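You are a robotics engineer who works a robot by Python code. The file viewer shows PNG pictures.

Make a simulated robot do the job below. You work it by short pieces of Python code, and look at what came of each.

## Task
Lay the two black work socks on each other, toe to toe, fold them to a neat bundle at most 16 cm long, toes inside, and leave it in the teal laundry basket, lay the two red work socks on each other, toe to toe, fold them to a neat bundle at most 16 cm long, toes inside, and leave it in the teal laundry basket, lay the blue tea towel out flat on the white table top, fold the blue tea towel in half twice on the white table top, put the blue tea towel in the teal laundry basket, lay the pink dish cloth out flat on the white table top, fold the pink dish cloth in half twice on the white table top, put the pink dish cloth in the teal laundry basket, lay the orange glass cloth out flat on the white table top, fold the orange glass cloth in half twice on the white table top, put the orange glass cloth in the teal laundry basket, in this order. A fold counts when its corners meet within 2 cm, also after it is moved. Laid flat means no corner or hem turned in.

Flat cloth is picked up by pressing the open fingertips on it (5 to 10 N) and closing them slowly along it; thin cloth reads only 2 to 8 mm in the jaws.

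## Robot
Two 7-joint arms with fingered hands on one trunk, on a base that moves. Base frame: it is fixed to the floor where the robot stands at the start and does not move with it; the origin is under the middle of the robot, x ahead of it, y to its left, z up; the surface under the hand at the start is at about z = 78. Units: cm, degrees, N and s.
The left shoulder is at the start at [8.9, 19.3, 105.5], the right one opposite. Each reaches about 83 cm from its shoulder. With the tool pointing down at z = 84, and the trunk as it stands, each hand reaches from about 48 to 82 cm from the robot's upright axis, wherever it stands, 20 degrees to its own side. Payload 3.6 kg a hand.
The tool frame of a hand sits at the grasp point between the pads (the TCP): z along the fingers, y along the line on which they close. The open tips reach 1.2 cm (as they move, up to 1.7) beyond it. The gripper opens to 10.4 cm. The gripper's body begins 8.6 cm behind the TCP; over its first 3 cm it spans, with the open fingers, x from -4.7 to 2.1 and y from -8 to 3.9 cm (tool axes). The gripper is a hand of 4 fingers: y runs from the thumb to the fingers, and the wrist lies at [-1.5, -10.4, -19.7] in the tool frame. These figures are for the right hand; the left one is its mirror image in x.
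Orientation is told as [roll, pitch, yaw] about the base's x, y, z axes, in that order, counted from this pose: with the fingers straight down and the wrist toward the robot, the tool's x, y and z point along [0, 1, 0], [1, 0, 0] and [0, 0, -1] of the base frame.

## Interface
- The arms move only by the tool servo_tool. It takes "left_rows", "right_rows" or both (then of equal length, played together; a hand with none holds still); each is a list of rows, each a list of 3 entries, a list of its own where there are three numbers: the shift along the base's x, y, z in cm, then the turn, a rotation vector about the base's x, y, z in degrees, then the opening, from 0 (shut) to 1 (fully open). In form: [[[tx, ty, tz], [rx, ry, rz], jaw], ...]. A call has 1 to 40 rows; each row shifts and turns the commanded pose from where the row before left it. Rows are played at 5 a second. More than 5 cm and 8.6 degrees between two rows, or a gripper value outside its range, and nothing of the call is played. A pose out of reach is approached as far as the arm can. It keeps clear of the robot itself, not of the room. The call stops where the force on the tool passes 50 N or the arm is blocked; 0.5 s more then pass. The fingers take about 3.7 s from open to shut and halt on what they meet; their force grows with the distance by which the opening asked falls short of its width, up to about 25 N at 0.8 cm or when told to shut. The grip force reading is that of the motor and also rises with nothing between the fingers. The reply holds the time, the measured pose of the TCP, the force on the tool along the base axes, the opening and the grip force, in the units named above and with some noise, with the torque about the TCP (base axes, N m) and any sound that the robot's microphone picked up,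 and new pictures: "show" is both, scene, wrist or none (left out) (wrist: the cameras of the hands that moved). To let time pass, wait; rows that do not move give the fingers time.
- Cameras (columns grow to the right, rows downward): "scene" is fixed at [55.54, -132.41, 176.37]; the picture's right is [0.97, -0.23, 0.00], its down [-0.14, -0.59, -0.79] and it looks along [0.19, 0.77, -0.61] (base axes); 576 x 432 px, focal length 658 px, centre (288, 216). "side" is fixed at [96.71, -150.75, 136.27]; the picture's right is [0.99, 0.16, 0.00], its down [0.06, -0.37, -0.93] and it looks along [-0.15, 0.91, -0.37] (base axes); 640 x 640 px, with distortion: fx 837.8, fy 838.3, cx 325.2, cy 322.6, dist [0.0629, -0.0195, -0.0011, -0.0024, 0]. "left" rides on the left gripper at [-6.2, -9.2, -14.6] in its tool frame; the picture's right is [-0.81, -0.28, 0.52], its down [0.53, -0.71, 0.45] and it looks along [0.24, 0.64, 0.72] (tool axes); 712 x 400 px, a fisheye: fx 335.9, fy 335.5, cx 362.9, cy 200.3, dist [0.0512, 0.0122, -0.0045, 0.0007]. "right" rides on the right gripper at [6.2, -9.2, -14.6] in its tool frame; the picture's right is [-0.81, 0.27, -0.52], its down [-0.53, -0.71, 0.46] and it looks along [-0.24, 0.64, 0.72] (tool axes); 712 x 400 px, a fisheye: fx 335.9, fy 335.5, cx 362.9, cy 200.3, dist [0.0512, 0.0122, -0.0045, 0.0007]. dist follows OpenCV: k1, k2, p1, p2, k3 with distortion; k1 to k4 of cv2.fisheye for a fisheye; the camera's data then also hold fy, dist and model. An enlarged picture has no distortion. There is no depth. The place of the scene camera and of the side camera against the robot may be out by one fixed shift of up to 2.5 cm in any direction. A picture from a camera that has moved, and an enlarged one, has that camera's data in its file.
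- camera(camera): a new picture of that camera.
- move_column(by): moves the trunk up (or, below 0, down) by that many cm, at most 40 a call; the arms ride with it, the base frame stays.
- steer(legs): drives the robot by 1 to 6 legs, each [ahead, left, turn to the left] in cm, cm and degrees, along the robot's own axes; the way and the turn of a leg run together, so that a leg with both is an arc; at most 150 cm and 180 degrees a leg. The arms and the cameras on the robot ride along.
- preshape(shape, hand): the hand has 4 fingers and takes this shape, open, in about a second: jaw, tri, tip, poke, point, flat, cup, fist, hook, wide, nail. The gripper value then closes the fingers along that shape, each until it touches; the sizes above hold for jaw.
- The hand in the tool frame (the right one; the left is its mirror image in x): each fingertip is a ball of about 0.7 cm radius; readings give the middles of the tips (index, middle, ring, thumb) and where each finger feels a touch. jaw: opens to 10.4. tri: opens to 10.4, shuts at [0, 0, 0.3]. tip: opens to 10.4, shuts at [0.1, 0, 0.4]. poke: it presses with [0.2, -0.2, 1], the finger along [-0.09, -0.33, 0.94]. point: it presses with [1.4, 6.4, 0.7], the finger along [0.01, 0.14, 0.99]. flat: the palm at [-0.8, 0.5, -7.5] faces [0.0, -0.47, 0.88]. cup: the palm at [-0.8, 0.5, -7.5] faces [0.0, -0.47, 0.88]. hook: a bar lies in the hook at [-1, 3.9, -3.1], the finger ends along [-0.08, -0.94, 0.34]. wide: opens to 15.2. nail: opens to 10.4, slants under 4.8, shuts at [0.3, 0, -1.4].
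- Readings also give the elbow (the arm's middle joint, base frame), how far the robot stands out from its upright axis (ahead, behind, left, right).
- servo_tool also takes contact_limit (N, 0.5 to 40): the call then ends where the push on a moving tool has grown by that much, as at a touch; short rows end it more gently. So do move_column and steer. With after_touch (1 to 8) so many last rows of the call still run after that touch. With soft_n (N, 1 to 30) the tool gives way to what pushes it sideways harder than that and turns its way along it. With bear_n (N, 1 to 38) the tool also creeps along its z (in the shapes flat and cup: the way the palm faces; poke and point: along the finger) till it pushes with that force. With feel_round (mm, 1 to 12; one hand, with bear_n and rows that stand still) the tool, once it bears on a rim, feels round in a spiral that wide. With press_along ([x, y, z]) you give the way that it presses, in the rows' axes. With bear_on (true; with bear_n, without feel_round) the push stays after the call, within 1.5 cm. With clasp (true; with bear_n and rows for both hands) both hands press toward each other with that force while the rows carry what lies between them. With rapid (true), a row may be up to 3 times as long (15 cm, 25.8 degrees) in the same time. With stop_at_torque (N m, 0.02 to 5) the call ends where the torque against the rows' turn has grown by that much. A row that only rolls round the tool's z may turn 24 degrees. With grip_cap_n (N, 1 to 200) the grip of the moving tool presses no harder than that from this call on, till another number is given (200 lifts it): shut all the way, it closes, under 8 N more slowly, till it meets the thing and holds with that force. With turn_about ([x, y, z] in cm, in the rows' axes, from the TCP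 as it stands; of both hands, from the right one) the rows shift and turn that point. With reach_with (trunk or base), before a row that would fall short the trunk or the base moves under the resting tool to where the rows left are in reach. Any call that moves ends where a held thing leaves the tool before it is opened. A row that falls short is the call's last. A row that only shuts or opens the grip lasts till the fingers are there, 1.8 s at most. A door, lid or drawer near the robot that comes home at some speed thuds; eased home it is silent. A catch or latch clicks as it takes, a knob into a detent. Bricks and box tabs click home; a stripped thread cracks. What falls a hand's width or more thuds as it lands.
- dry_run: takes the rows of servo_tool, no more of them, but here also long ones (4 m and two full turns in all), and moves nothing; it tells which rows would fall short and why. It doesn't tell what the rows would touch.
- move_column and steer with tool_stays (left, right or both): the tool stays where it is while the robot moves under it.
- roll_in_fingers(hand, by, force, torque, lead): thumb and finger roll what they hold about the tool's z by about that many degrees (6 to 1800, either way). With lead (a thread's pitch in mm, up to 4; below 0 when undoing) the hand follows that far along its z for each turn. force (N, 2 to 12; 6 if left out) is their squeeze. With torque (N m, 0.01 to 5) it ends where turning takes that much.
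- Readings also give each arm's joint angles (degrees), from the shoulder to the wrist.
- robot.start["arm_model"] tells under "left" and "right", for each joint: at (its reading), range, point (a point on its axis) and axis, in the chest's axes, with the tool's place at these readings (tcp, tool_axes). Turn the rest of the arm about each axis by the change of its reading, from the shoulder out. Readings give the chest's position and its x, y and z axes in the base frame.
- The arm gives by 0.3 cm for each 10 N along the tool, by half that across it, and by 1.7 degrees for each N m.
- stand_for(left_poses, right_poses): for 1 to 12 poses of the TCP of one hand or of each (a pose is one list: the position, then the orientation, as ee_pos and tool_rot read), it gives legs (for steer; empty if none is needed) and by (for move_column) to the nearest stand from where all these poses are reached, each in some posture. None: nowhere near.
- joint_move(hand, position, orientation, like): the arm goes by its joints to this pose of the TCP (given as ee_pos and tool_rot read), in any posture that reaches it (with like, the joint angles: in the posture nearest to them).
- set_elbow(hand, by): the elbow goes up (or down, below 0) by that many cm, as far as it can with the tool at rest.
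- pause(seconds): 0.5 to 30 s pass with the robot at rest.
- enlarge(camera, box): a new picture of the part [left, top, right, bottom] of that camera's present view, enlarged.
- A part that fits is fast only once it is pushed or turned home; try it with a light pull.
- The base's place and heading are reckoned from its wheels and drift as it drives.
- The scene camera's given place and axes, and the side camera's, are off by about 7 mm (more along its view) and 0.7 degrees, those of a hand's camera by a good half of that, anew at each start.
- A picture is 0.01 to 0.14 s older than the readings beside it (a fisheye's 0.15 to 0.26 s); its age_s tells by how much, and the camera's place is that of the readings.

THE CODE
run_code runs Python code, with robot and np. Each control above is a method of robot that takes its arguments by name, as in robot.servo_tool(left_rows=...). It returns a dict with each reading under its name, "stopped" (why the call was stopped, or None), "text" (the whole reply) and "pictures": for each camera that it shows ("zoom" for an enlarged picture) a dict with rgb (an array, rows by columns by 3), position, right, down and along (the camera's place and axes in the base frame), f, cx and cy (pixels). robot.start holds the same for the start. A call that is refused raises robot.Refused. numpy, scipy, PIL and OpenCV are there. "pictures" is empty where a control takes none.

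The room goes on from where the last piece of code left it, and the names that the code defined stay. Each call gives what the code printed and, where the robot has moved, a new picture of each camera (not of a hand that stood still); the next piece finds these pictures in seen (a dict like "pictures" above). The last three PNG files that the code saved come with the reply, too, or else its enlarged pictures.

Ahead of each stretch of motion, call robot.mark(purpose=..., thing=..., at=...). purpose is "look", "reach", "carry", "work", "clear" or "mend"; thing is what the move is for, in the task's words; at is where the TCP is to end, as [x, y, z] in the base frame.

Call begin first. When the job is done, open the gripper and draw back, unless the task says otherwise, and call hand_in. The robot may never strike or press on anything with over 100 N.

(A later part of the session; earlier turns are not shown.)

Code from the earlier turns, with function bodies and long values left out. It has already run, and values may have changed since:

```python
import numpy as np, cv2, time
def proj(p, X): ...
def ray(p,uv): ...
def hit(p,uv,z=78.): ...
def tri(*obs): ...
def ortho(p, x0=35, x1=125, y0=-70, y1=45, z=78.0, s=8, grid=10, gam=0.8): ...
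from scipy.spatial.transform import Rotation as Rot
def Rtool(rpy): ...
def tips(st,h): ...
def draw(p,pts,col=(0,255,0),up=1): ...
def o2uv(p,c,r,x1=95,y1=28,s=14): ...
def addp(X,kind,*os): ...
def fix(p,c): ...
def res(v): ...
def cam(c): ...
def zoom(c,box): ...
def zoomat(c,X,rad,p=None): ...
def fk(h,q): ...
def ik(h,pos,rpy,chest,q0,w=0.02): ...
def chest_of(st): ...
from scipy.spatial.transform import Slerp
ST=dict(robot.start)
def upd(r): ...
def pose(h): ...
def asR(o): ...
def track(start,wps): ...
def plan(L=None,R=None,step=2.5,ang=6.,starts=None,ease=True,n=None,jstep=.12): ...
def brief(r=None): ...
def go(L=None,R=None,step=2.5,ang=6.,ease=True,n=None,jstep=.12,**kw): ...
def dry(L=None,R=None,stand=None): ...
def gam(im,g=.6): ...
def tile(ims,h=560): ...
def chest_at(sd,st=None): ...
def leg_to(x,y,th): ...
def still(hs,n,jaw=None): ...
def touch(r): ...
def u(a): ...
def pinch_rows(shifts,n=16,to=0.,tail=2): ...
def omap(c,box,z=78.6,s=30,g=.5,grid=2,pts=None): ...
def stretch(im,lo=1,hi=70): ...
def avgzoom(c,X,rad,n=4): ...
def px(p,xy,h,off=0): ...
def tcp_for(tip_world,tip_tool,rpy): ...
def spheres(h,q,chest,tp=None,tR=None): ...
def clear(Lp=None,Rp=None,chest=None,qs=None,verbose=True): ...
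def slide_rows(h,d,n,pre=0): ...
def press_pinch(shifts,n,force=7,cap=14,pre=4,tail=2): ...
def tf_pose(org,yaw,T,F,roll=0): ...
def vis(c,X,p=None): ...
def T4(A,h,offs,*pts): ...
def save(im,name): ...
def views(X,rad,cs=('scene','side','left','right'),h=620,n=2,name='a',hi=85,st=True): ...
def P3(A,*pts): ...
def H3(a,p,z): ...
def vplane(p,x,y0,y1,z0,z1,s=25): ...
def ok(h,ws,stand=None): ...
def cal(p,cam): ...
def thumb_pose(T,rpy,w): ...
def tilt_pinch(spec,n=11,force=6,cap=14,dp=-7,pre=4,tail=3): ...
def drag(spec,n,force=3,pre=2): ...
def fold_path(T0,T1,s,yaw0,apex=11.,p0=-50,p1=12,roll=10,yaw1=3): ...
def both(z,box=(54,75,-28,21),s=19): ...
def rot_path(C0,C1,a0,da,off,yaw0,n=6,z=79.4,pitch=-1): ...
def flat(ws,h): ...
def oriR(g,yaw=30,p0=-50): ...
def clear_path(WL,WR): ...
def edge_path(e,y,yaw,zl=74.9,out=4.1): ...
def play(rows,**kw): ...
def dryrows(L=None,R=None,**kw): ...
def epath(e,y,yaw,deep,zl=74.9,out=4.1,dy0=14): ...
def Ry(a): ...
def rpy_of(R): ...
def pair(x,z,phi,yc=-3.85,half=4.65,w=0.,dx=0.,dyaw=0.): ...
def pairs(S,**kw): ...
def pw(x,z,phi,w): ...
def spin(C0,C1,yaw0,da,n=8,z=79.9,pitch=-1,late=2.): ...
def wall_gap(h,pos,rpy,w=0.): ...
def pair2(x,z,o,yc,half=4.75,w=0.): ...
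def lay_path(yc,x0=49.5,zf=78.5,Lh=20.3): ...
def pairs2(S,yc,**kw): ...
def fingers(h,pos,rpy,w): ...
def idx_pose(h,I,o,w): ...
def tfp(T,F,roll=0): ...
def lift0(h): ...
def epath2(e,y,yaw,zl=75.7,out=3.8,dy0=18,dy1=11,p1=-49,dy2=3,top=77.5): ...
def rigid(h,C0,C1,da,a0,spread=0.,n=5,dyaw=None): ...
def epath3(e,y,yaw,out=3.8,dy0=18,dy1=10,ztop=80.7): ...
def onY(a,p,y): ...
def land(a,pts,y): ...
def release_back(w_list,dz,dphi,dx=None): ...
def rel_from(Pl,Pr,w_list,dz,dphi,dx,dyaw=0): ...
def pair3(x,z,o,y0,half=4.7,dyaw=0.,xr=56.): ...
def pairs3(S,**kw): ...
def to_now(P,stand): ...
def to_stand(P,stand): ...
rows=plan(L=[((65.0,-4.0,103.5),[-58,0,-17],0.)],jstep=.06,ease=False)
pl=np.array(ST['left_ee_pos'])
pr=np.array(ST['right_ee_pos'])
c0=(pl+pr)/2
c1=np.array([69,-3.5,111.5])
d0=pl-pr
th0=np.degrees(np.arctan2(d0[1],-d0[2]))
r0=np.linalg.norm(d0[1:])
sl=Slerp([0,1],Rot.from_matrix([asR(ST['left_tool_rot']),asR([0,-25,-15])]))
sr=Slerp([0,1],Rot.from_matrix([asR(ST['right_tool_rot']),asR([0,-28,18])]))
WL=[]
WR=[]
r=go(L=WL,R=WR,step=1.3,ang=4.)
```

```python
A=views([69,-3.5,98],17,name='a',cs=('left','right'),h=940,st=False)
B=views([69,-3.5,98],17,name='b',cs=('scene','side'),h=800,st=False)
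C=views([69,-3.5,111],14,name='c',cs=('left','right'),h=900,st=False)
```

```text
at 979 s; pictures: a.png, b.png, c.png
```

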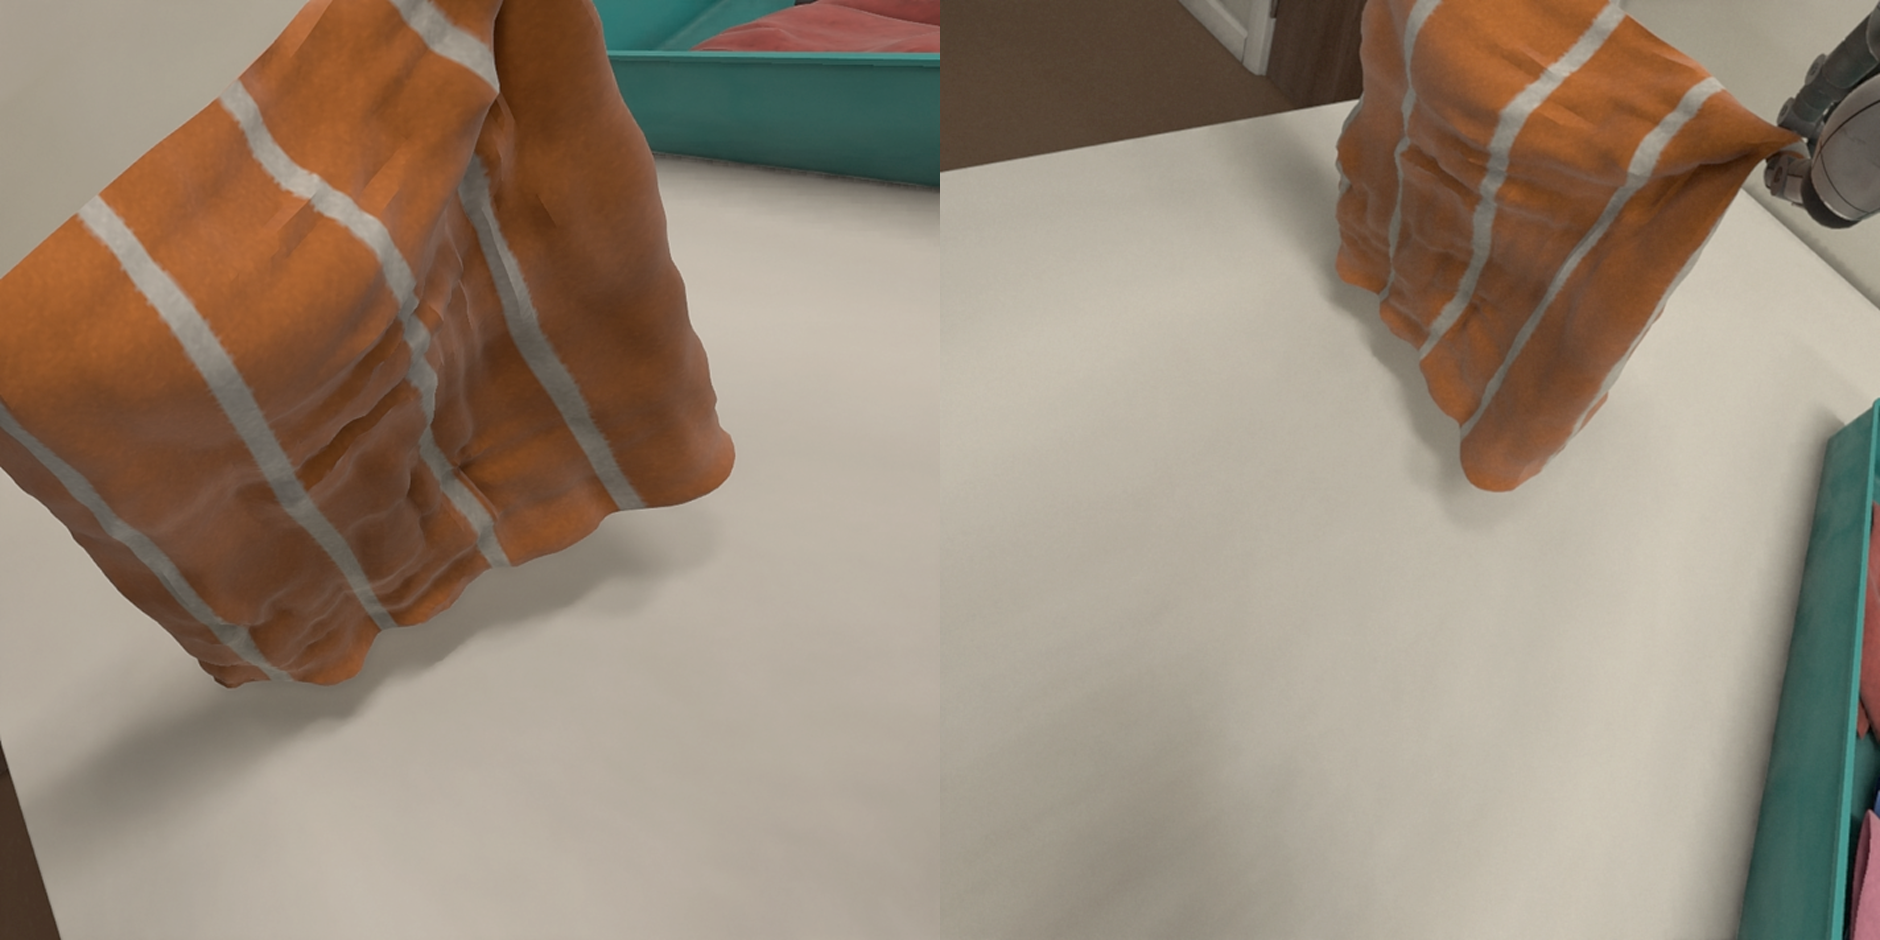

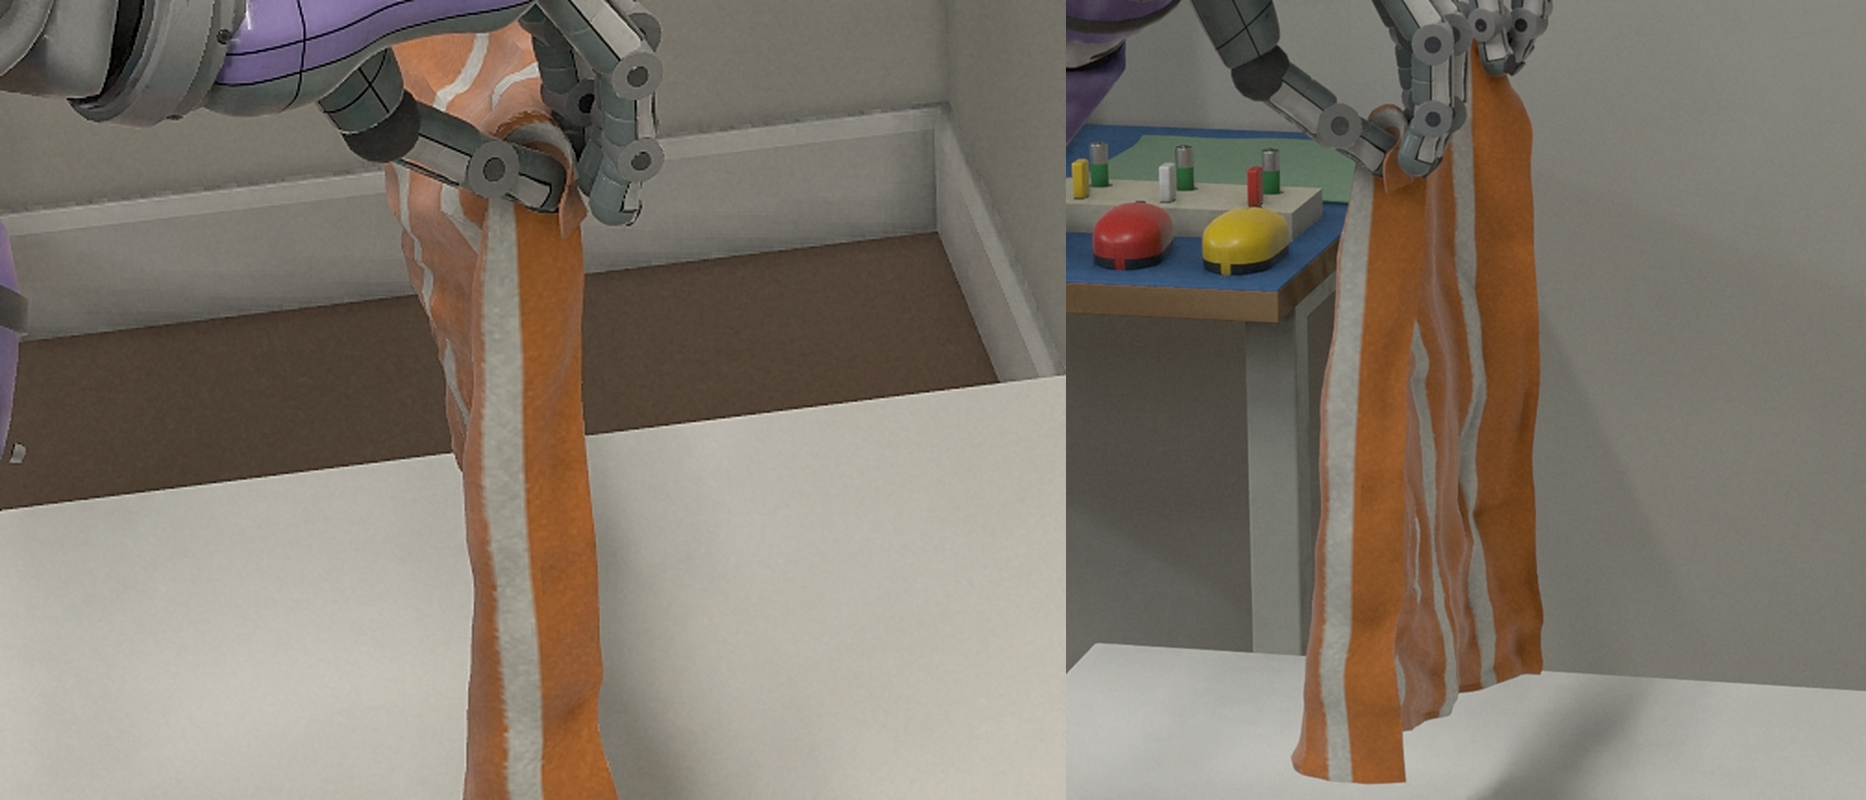

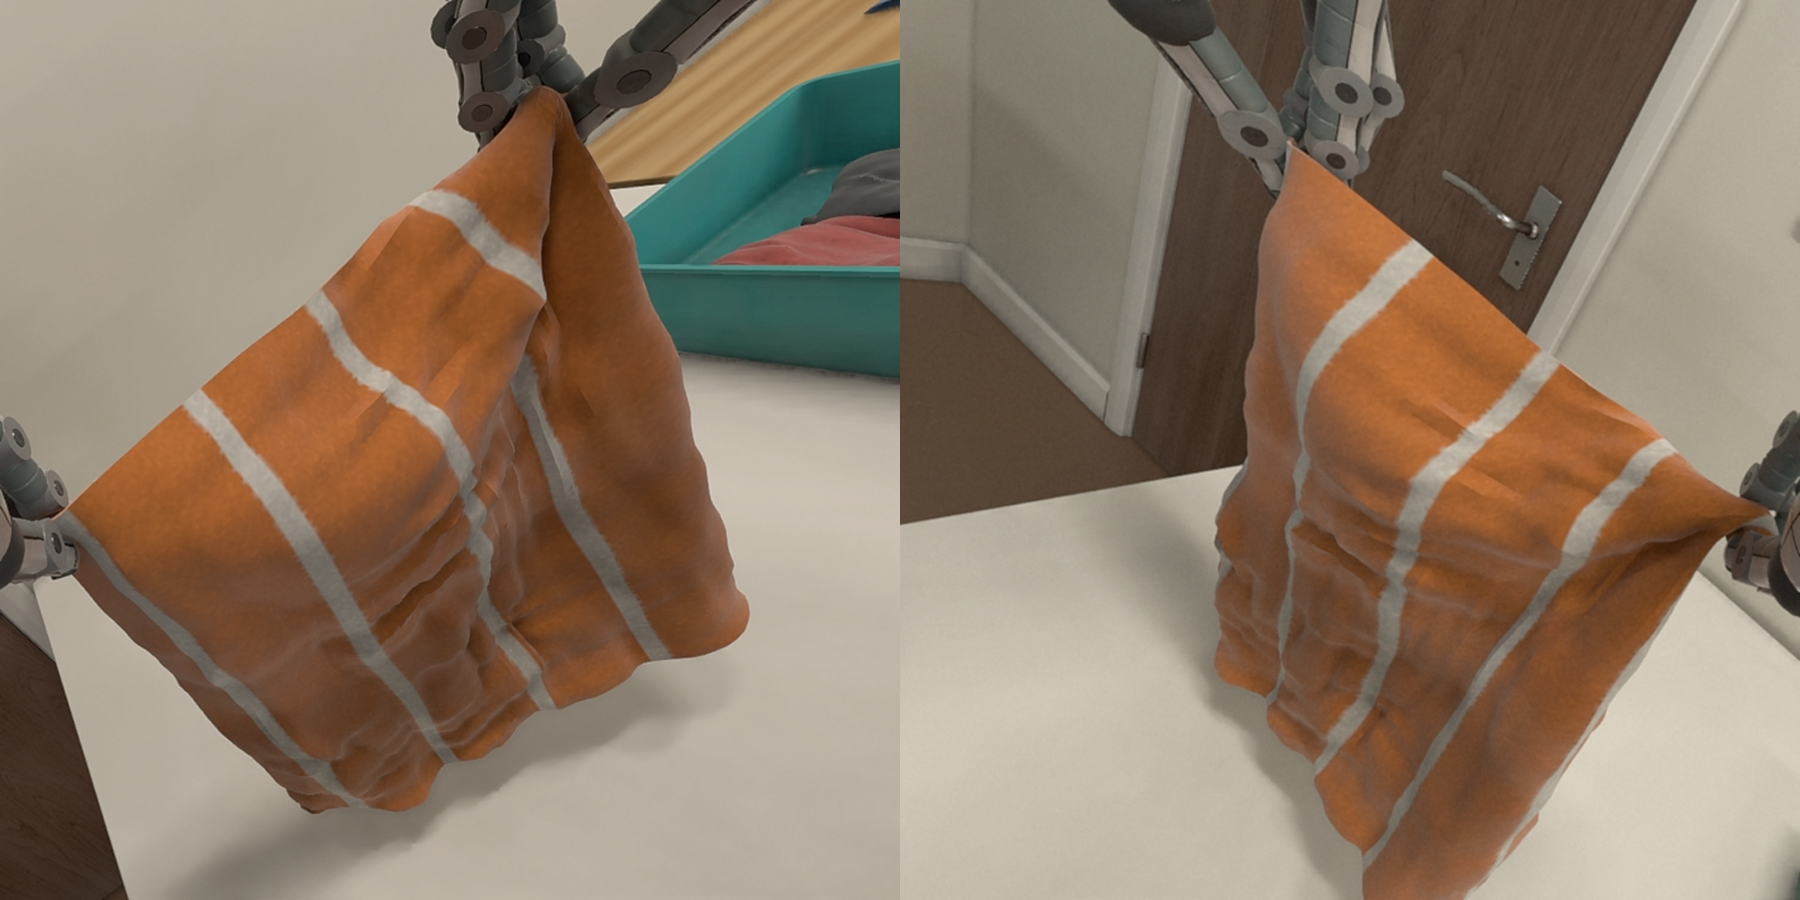

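```python
T=[P3(C,a,b) for a,b in [((192,395),(1423,245)),((315,297),(1548,355)),((425,198),(1668,445))]]
Bm=[P3(C,a,b) for a,b in [((447,762),(1270,707)),((545,708),(1322,775)),((660,658),(1365,862))]]
for t in T+Bm: print(t)
print('B corner',P3([B[1],A[1]],(1405,780),(1606,398)))
print('left stripe bottom',P3([B[1],A[0]],(1485,685),(280,680)))
print('D corner',P3([B[1],A[0]],(1542,672),(232,686)))
print(onY(B[1],(1405,780),-14),onY(B[1],(1295,765),-14))
```

```text
(array([ 67.84,   1.41, 112.65]), [0.05, 0.05])
(array([ 68.68,  -4.34, 112.08]), [0.03, 0.03])
(array([ 69.29, -10.  , 112.07]), [0.08, 0.08])
(array([68.32,  0.15, 82.98]), [0.07, 0.07])
(array([67.01, -5.4 , 84.47]), [0.02, 0.02])
(array([ 65.34, -10.55,  85.62]), [0.0, 0.0])
B corner (array([ 69.9 , -16.43,  87.23]), [0.75, 0.75])
left stripe bottom (array([68.71,  5.65, 83.57]), [0.4, 0.4])
D corner (array([70.44,  7.96, 83.3 ]), [0.15, 0.15])
[ 68.70106742 -14.          85.8988764 ] [ 64.1559085  -14.          86.26185605]
at 979 s; pictures: none, as the robot has not moved
```

```python
yL,yR=8.5,-15.6
def layW(x,z,p,dzR,dxR,yawR,yawL=-15):
    return (np.array([x,yL,z]),[0,p,yawL],0.),(np.array([x+dxR,yR,z+dzR]),[0,p-2,yawR],0.)
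S0=[layW(74.5,110.5,-26,-.8,.8,10),layW(79,108.8,-27,-1.6,1.6,2)]
S1=[layW(*s) for s in [(78.6,106.3,-27,-1.7,1.6,2),(75.5,103.3,-27,-1.6,1.5,2),(71,100,-27,-1.5,1.4,2),(66,95.7,-26,-1.3,1.3,3),(61,90.8,-26,-1,1.2,4),(56,85.8,-25,-.6,1.2,6),(52,82,-24,-.2,1.2,8),(49.5,80.6,-24,0,1.2,10)]]
WL=[s[0] for s in S0+S1]; WR=[s[1] for s in S0+S1]
print(dryrows(L=WL,R=WR,step=2)); clear_path(WL,WR)
print(clear(WL[-1],WR[-1])[0])
print(fingers('left',WL[-1][0],WL[-1][1],0.)); print(fingers('right',WR[-1][0],WR[-1][1],.6))
```

```text
N=29 every row is in reach
(12.3, 'cam', 'cam') (10.6, 'cam', 'cam') (9.4, 'cam', 'cam') (10.8, 'cam', 'cam') (10.4, 'cam', 'cam') (10.6, 'cam', 'cam') (10.6, 'cam', 'cam') (11.0, 'cam', 'cam') (11.6, 'cam', 'cam') (12.2, 'cam', 'cam') 
gap (12.2, 'cam', 'cam') lowest (76.9, 'right', 'elbow') err 0.0 0.0
(12.2, 'cam', 'cam')
[[50.1  7.7 80.5]
 [50.6  9.4 80.5]
 [50.9 11.  80.9]
 [48.9  8.7 80. ]
 [51.6 11.1 84.9]]
[[ 51.7 -14.8  80.7]
 [ 51.9 -16.5  80.7]
 [ 52.2 -18.1  81.1]
 [ 49.9 -15.7  79.8]
 [ 52.6 -18.4  85. ]]
at 979 s; pictures: scene, side
```

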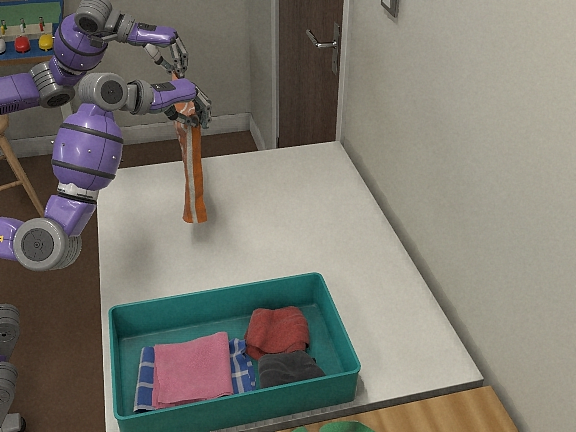

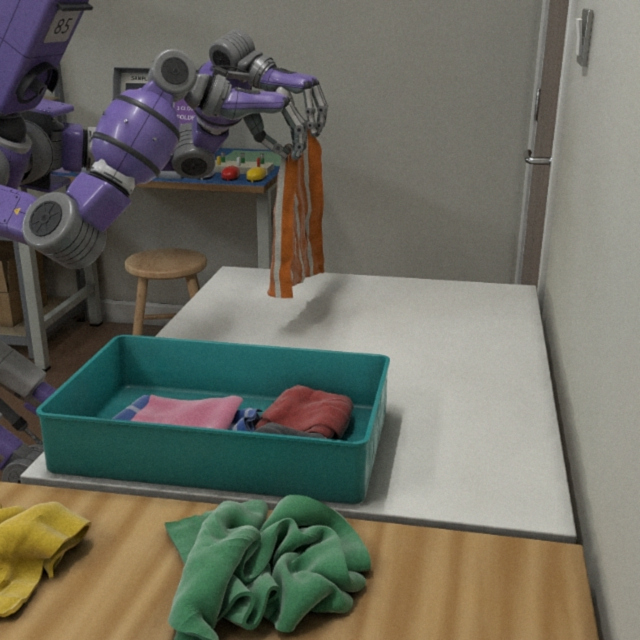

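```python
robot.mark(purpose='carry',thing='orange glass cloth',at=[50,-3.5,80.6])
r=go(L=[s[0] for s in S0],R=[s[1] for s in S0],step=1.2,ang=3.); touch(r)
A=views([79,-3.5,93],19,name='a',st=False)
B=views([79,-3.5,83],13,name='b',cs=('side','left','right'),st=False)
```

```text
t=982.1 stopped=None
 L pos[79.02, 8.49, 108.81] rot[-0.2, -27.0, -14.7] F[0.1, -0.6, -0.3] w=0.0 gf=12.1 elbow[40.5, 23.8, 104.3]
 R pos[80.62, -15.61, 107.18] rot[0.0, -28.9, 2.0] F[-1.4, 0.2, 1.4] w=0.61 gf=12.0 elbow[40.4, -29.1, 103.8]
   left_fingertips: [[-0.81, 0.28, 0.38], [1.05, 0.05, 0.42], [2.65, 0.0, -0.04], [0.13, -0.68, 0.41]]
   right_fingertips: [[0.61, 0.96, 0.4], [-1.06, 0.86, 0.35], [-2.69, 0.59, 0.12], [0.06, -0.41, 0.09]]
at 983 s; pictures: scene, right, left, side, a.png, b.png
```

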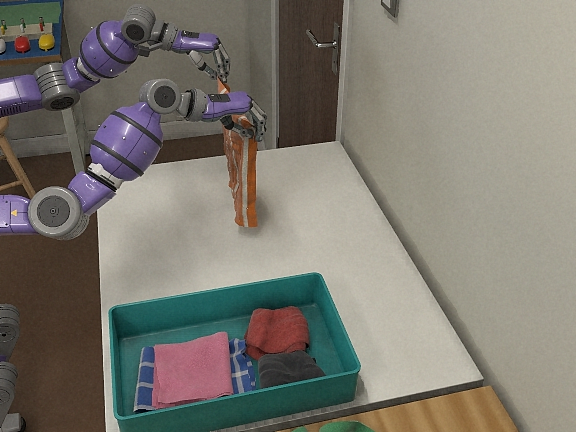

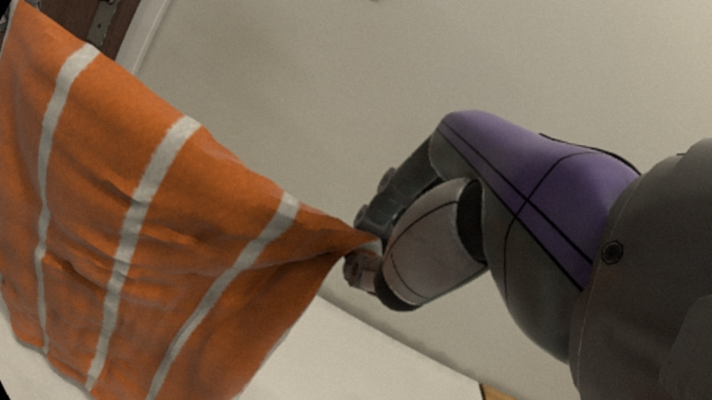

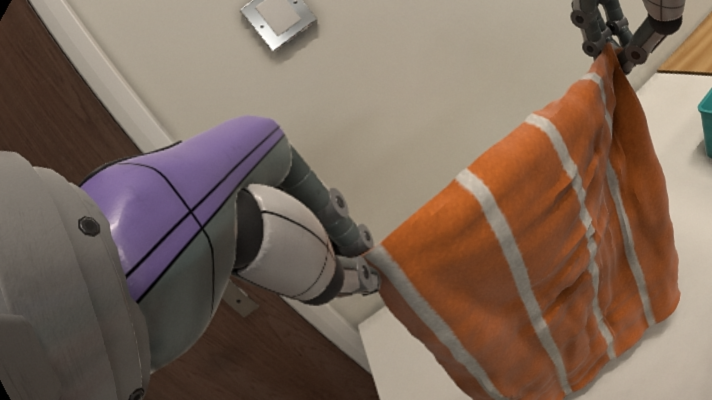

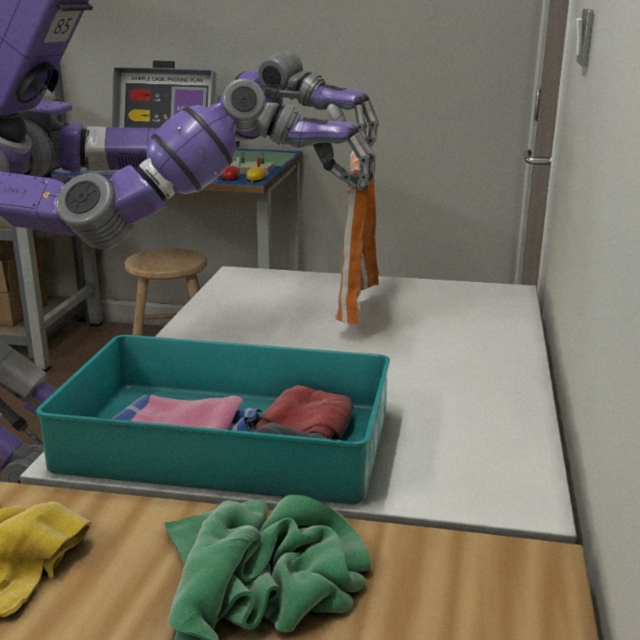

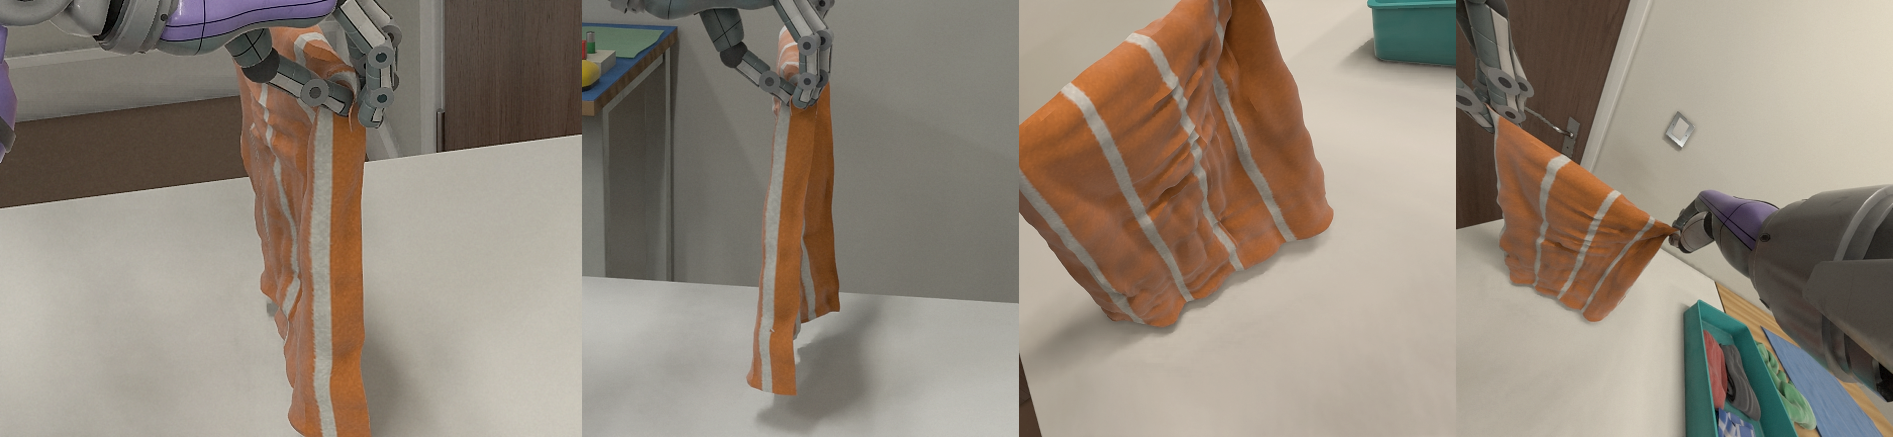

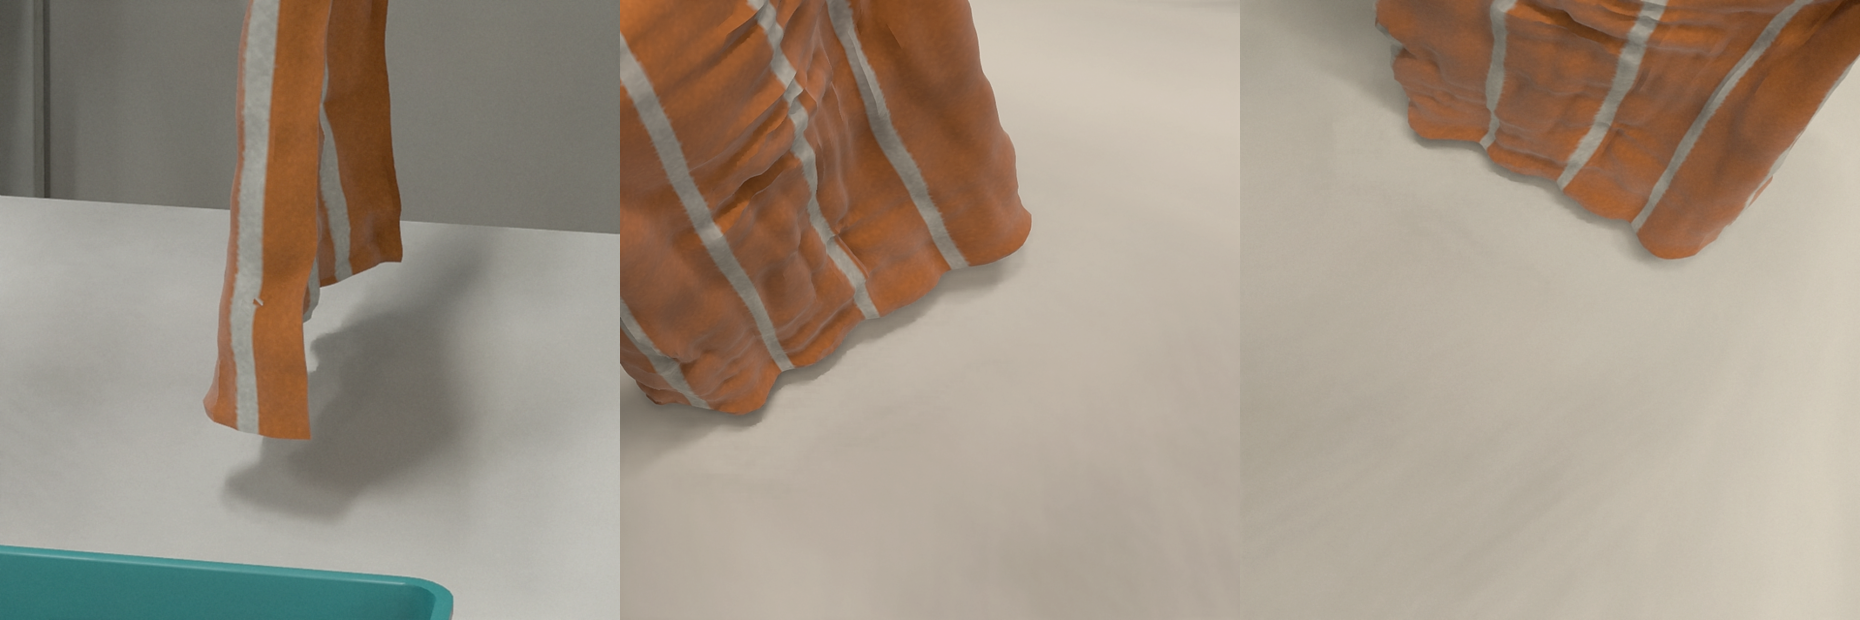

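```python
def layW(x,z,p,dzR,dxR,yawR,dy,yawL=-15):
    return (np.array([x,8.5+dy,z]),[0,p,yawL],0.),(np.array([x+dxR,-15.3+dy,z+dzR]),[0,p-2,yawR],0.)
S1=[layW(*s) for s in [(77.8,106.2,-27,-2.2,1.6,2,.2),(74.8,103.3,-27,-2.3,1.6,2,.8),(70.5,99.8,-27,-2.0,1.5,2,1.3),(65.7,95.5,-26,-1.6,1.4,3,1.5)]]
r=go(L=[s[0] for s in S1],R=[s[1] for s in S1],step=1.5,ang=3.); touch(r)
A=views([70,-2,85],19,name='a',st=False)
```

```text
t=986.8 stopped=None
 L pos[65.69, 10.09, 95.52] rot[0.5, -26.1, -15.3] F[0.2, -0.1, -0.3] w=0.0 gf=12.4 elbow[32.5, 33.4, 91.9]
 R pos[67.05, -13.85, 93.89] rot[0.0, -27.9, 2.9] F[-1.4, -0.3, 1.5] w=0.61 gf=12.0 elbow[34.1, -36.4, 91.6]
   left_fingertips: [[-0.81, 0.28, 0.38], [1.05, 0.05, 0.42], [2.65, 0.0, -0.04], [0.13, -0.68, 0.41]]
   right_fingertips: [[0.61, 0.96, 0.4], [-1.06, 0.86, 0.35], [-2.69, 0.59, 0.12], [0.06, -0.41, 0.09]]
at 987 s; pictures: scene, right, left, side, a.png
```

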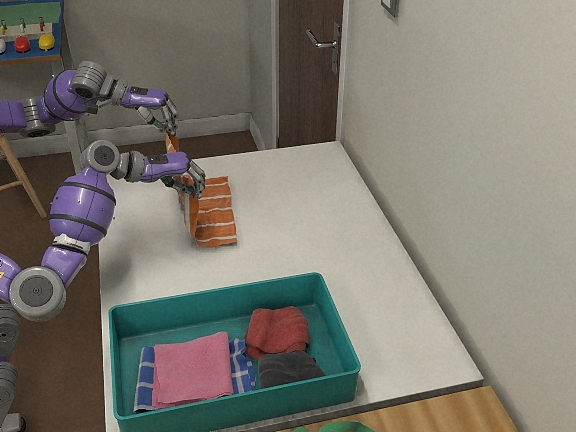

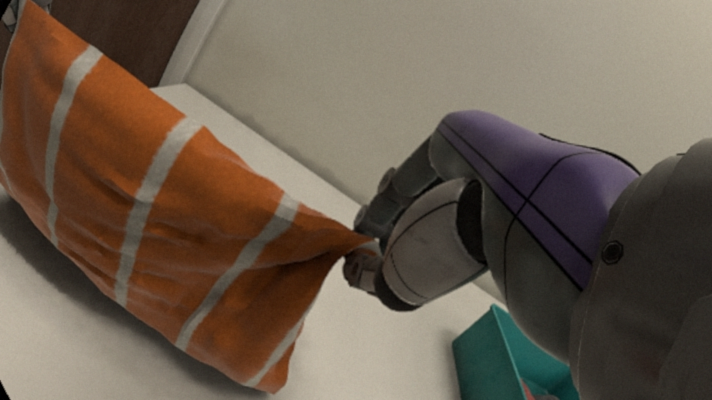

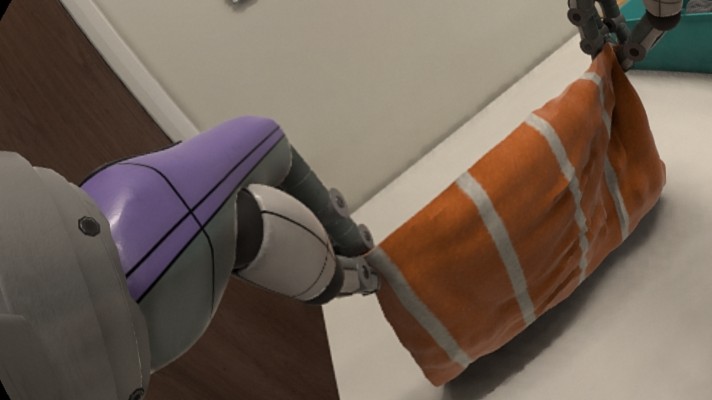

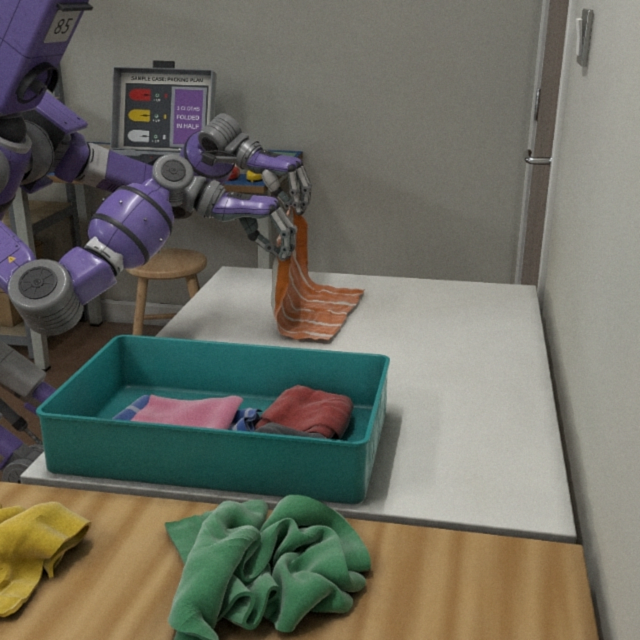

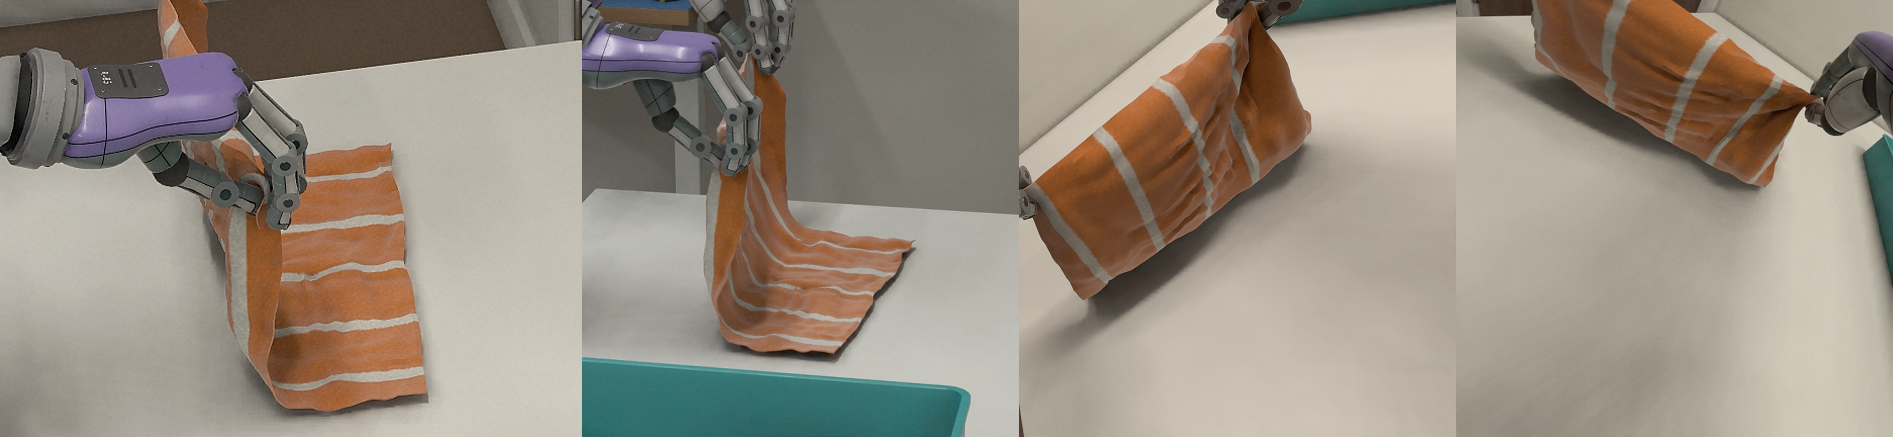

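```python
A=views([74,-2,79],17,name='a',cs=('scene','side'),h=800,st=False)
```

```text
at 987 s; pictures: a.png
```

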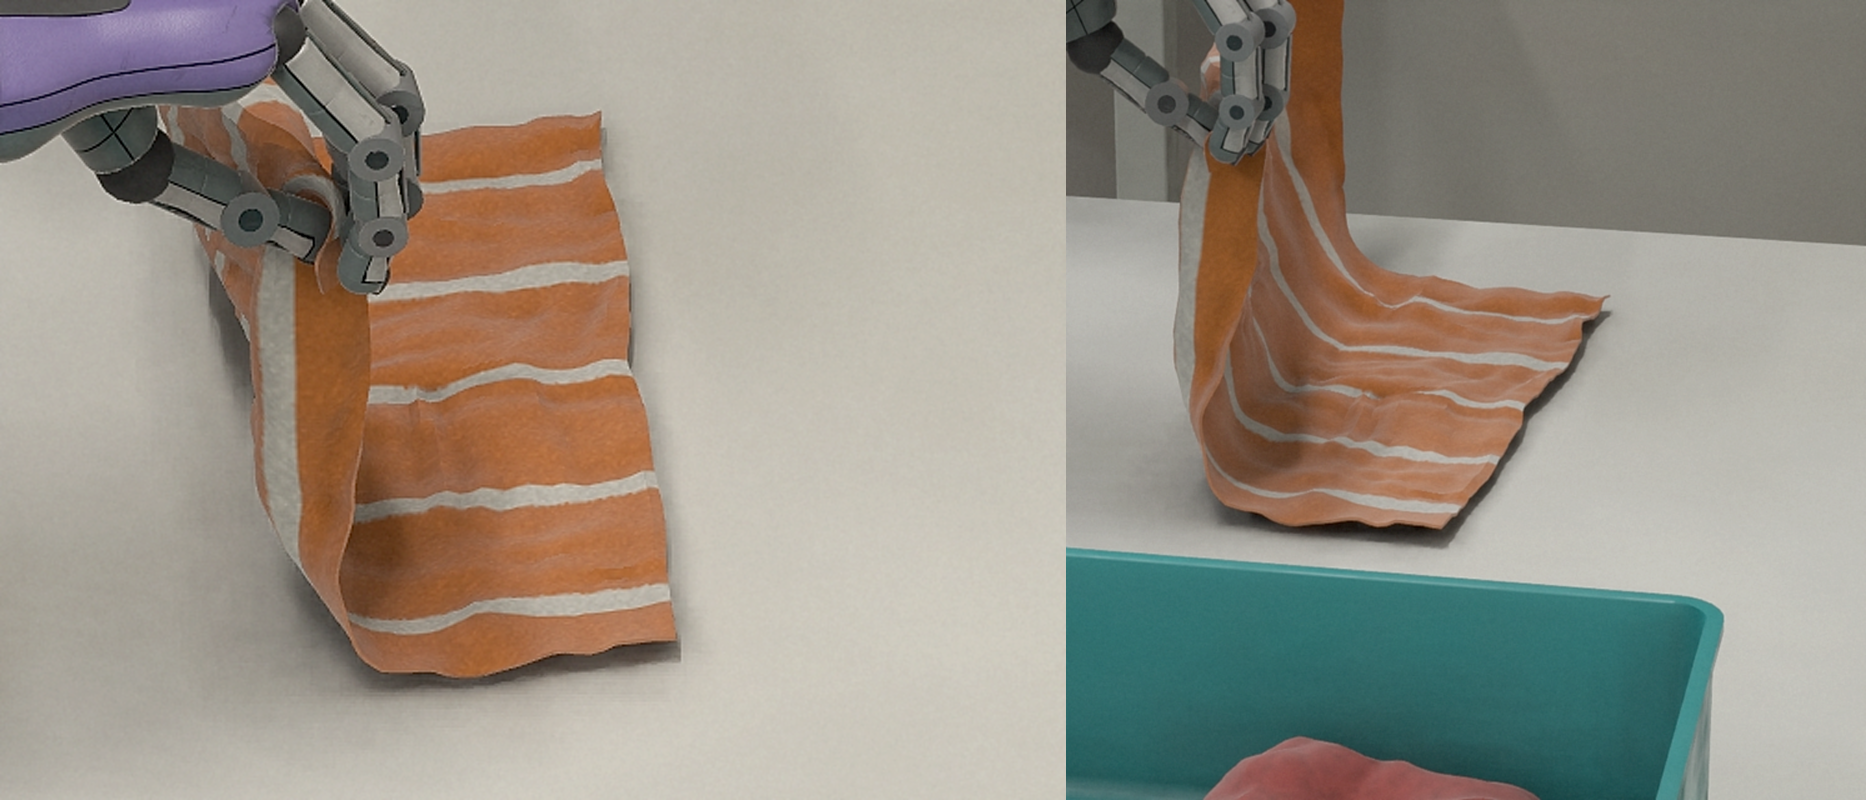

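```python
print(P3(A,(601,111),(1610,295)),P3(A,(676,640),(1443,529)))
for z in (78.6,79.): print(H3(A[0],(601,111),z),H3(A[0],(676,640),z),H3(A[0],(385,672),z),H3(A[0],(420,135),z))
```

```text
(array([78.54, 12.71, 78.64]), [0.02, 0.02]) (array([ 75.51, -15.41,  78.7 ]), [0.02, 0.02])
[78.53 12.74 78.6 ] [ 75.52 -15.3   78.6 ] [ 66.94 -14.6   78.6 ] [72.37 12.85 78.6 ]
[78.44 12.16 79.  ] [ 75.44 -15.78  79.  ] [ 66.9  -15.07  79.  ] [72.31 12.26 79.  ]
at 987 s; pictures: none, as the robot has not moved
```

```python
WL=[((60.3,10.1,90.9),[0,-26,-15],0.),((54.6,10.1,85.8),[0,-25,-15],0.),((50.3,10.1,82.1),[0,-24,-15],0.),((47.4,10.1,80.4),[0,-24,-15],0.)]
WR=[((62,-13.85,89.5),[0,-28,4],0.),((56.8,-13.85,85),[0,-28,5],0.),((52.7,-13.85,82),[0,-28,7],0.),((49.9,-13.85,80.9),[0,-28,8],0.)]
print(dryrows(L=WL,R=WR,step=1.5)); clear_path(WL,WR)
r=go(L=WL,R=WR,step=1.5,ang=3.); touch(r)
A=views([61,-2,79],20,name='a',cs=('scene','side'),h=800,st=False)
B=views([49.5,-14.5,80],5,name='b',cs=('scene','side','right','left'),st=False)
C=views([47.4,10.5,80],5,name='c',cs=('scene','side','right','left'),st=False)
```

```text
N=18 left hand would fall short: row 18 (row 18: joint 4 at its end (1 is at the shoulder); short by 0.8 cm and 0.0 degrees; the last pose is in reach with the trunk moved by 5.0 cm; with reach_with the robot looks for a place from which the rows are in reach)
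(10.6, 'cam', 'cam') (11.0, 'cam', 'cam') (11.5, 'cam', 'cam') (11.7, 'cam', 'cam') 
SHORT ['left hand out of reach, approached as far as the arm can: row 18 (row 18: joint 4 at its end (1 is at the shoulder); short by 0.8 cm and 0.0 degrees)']
t=991.4 stopped=None
 L pos[48.19, 10.02, 80.58] rot[-0.1, -24.1, -15.0] F[0.1, 0.0, -0.2] w=0.0 gf=11.7 elbow[17.2, 39.8, 86.2]
 R pos[49.95, -13.8, 80.94] rot[0.2, -28.1, 7.8] F[-1.1, -0.7, 1.4] w=0.61 gf=11.7 elbow[21.0, -43.5, 85.5]
   left_fingertips: [[-0.81, 0.28, 0.38], [1.05, 0.05, 0.42], [2.65, 0.0, -0.04], [0.13, -0.68, 0.41]]
   right_fingertips: [[0.61, 0.96, 0.4], [-1.06, 0.86, 0.35], [-2.69, 0.59, 0.12], [0.06, -0.41, 0.09]]
at 991 s; pictures: scene, right, left, side, a.png, b.png, c.png
```

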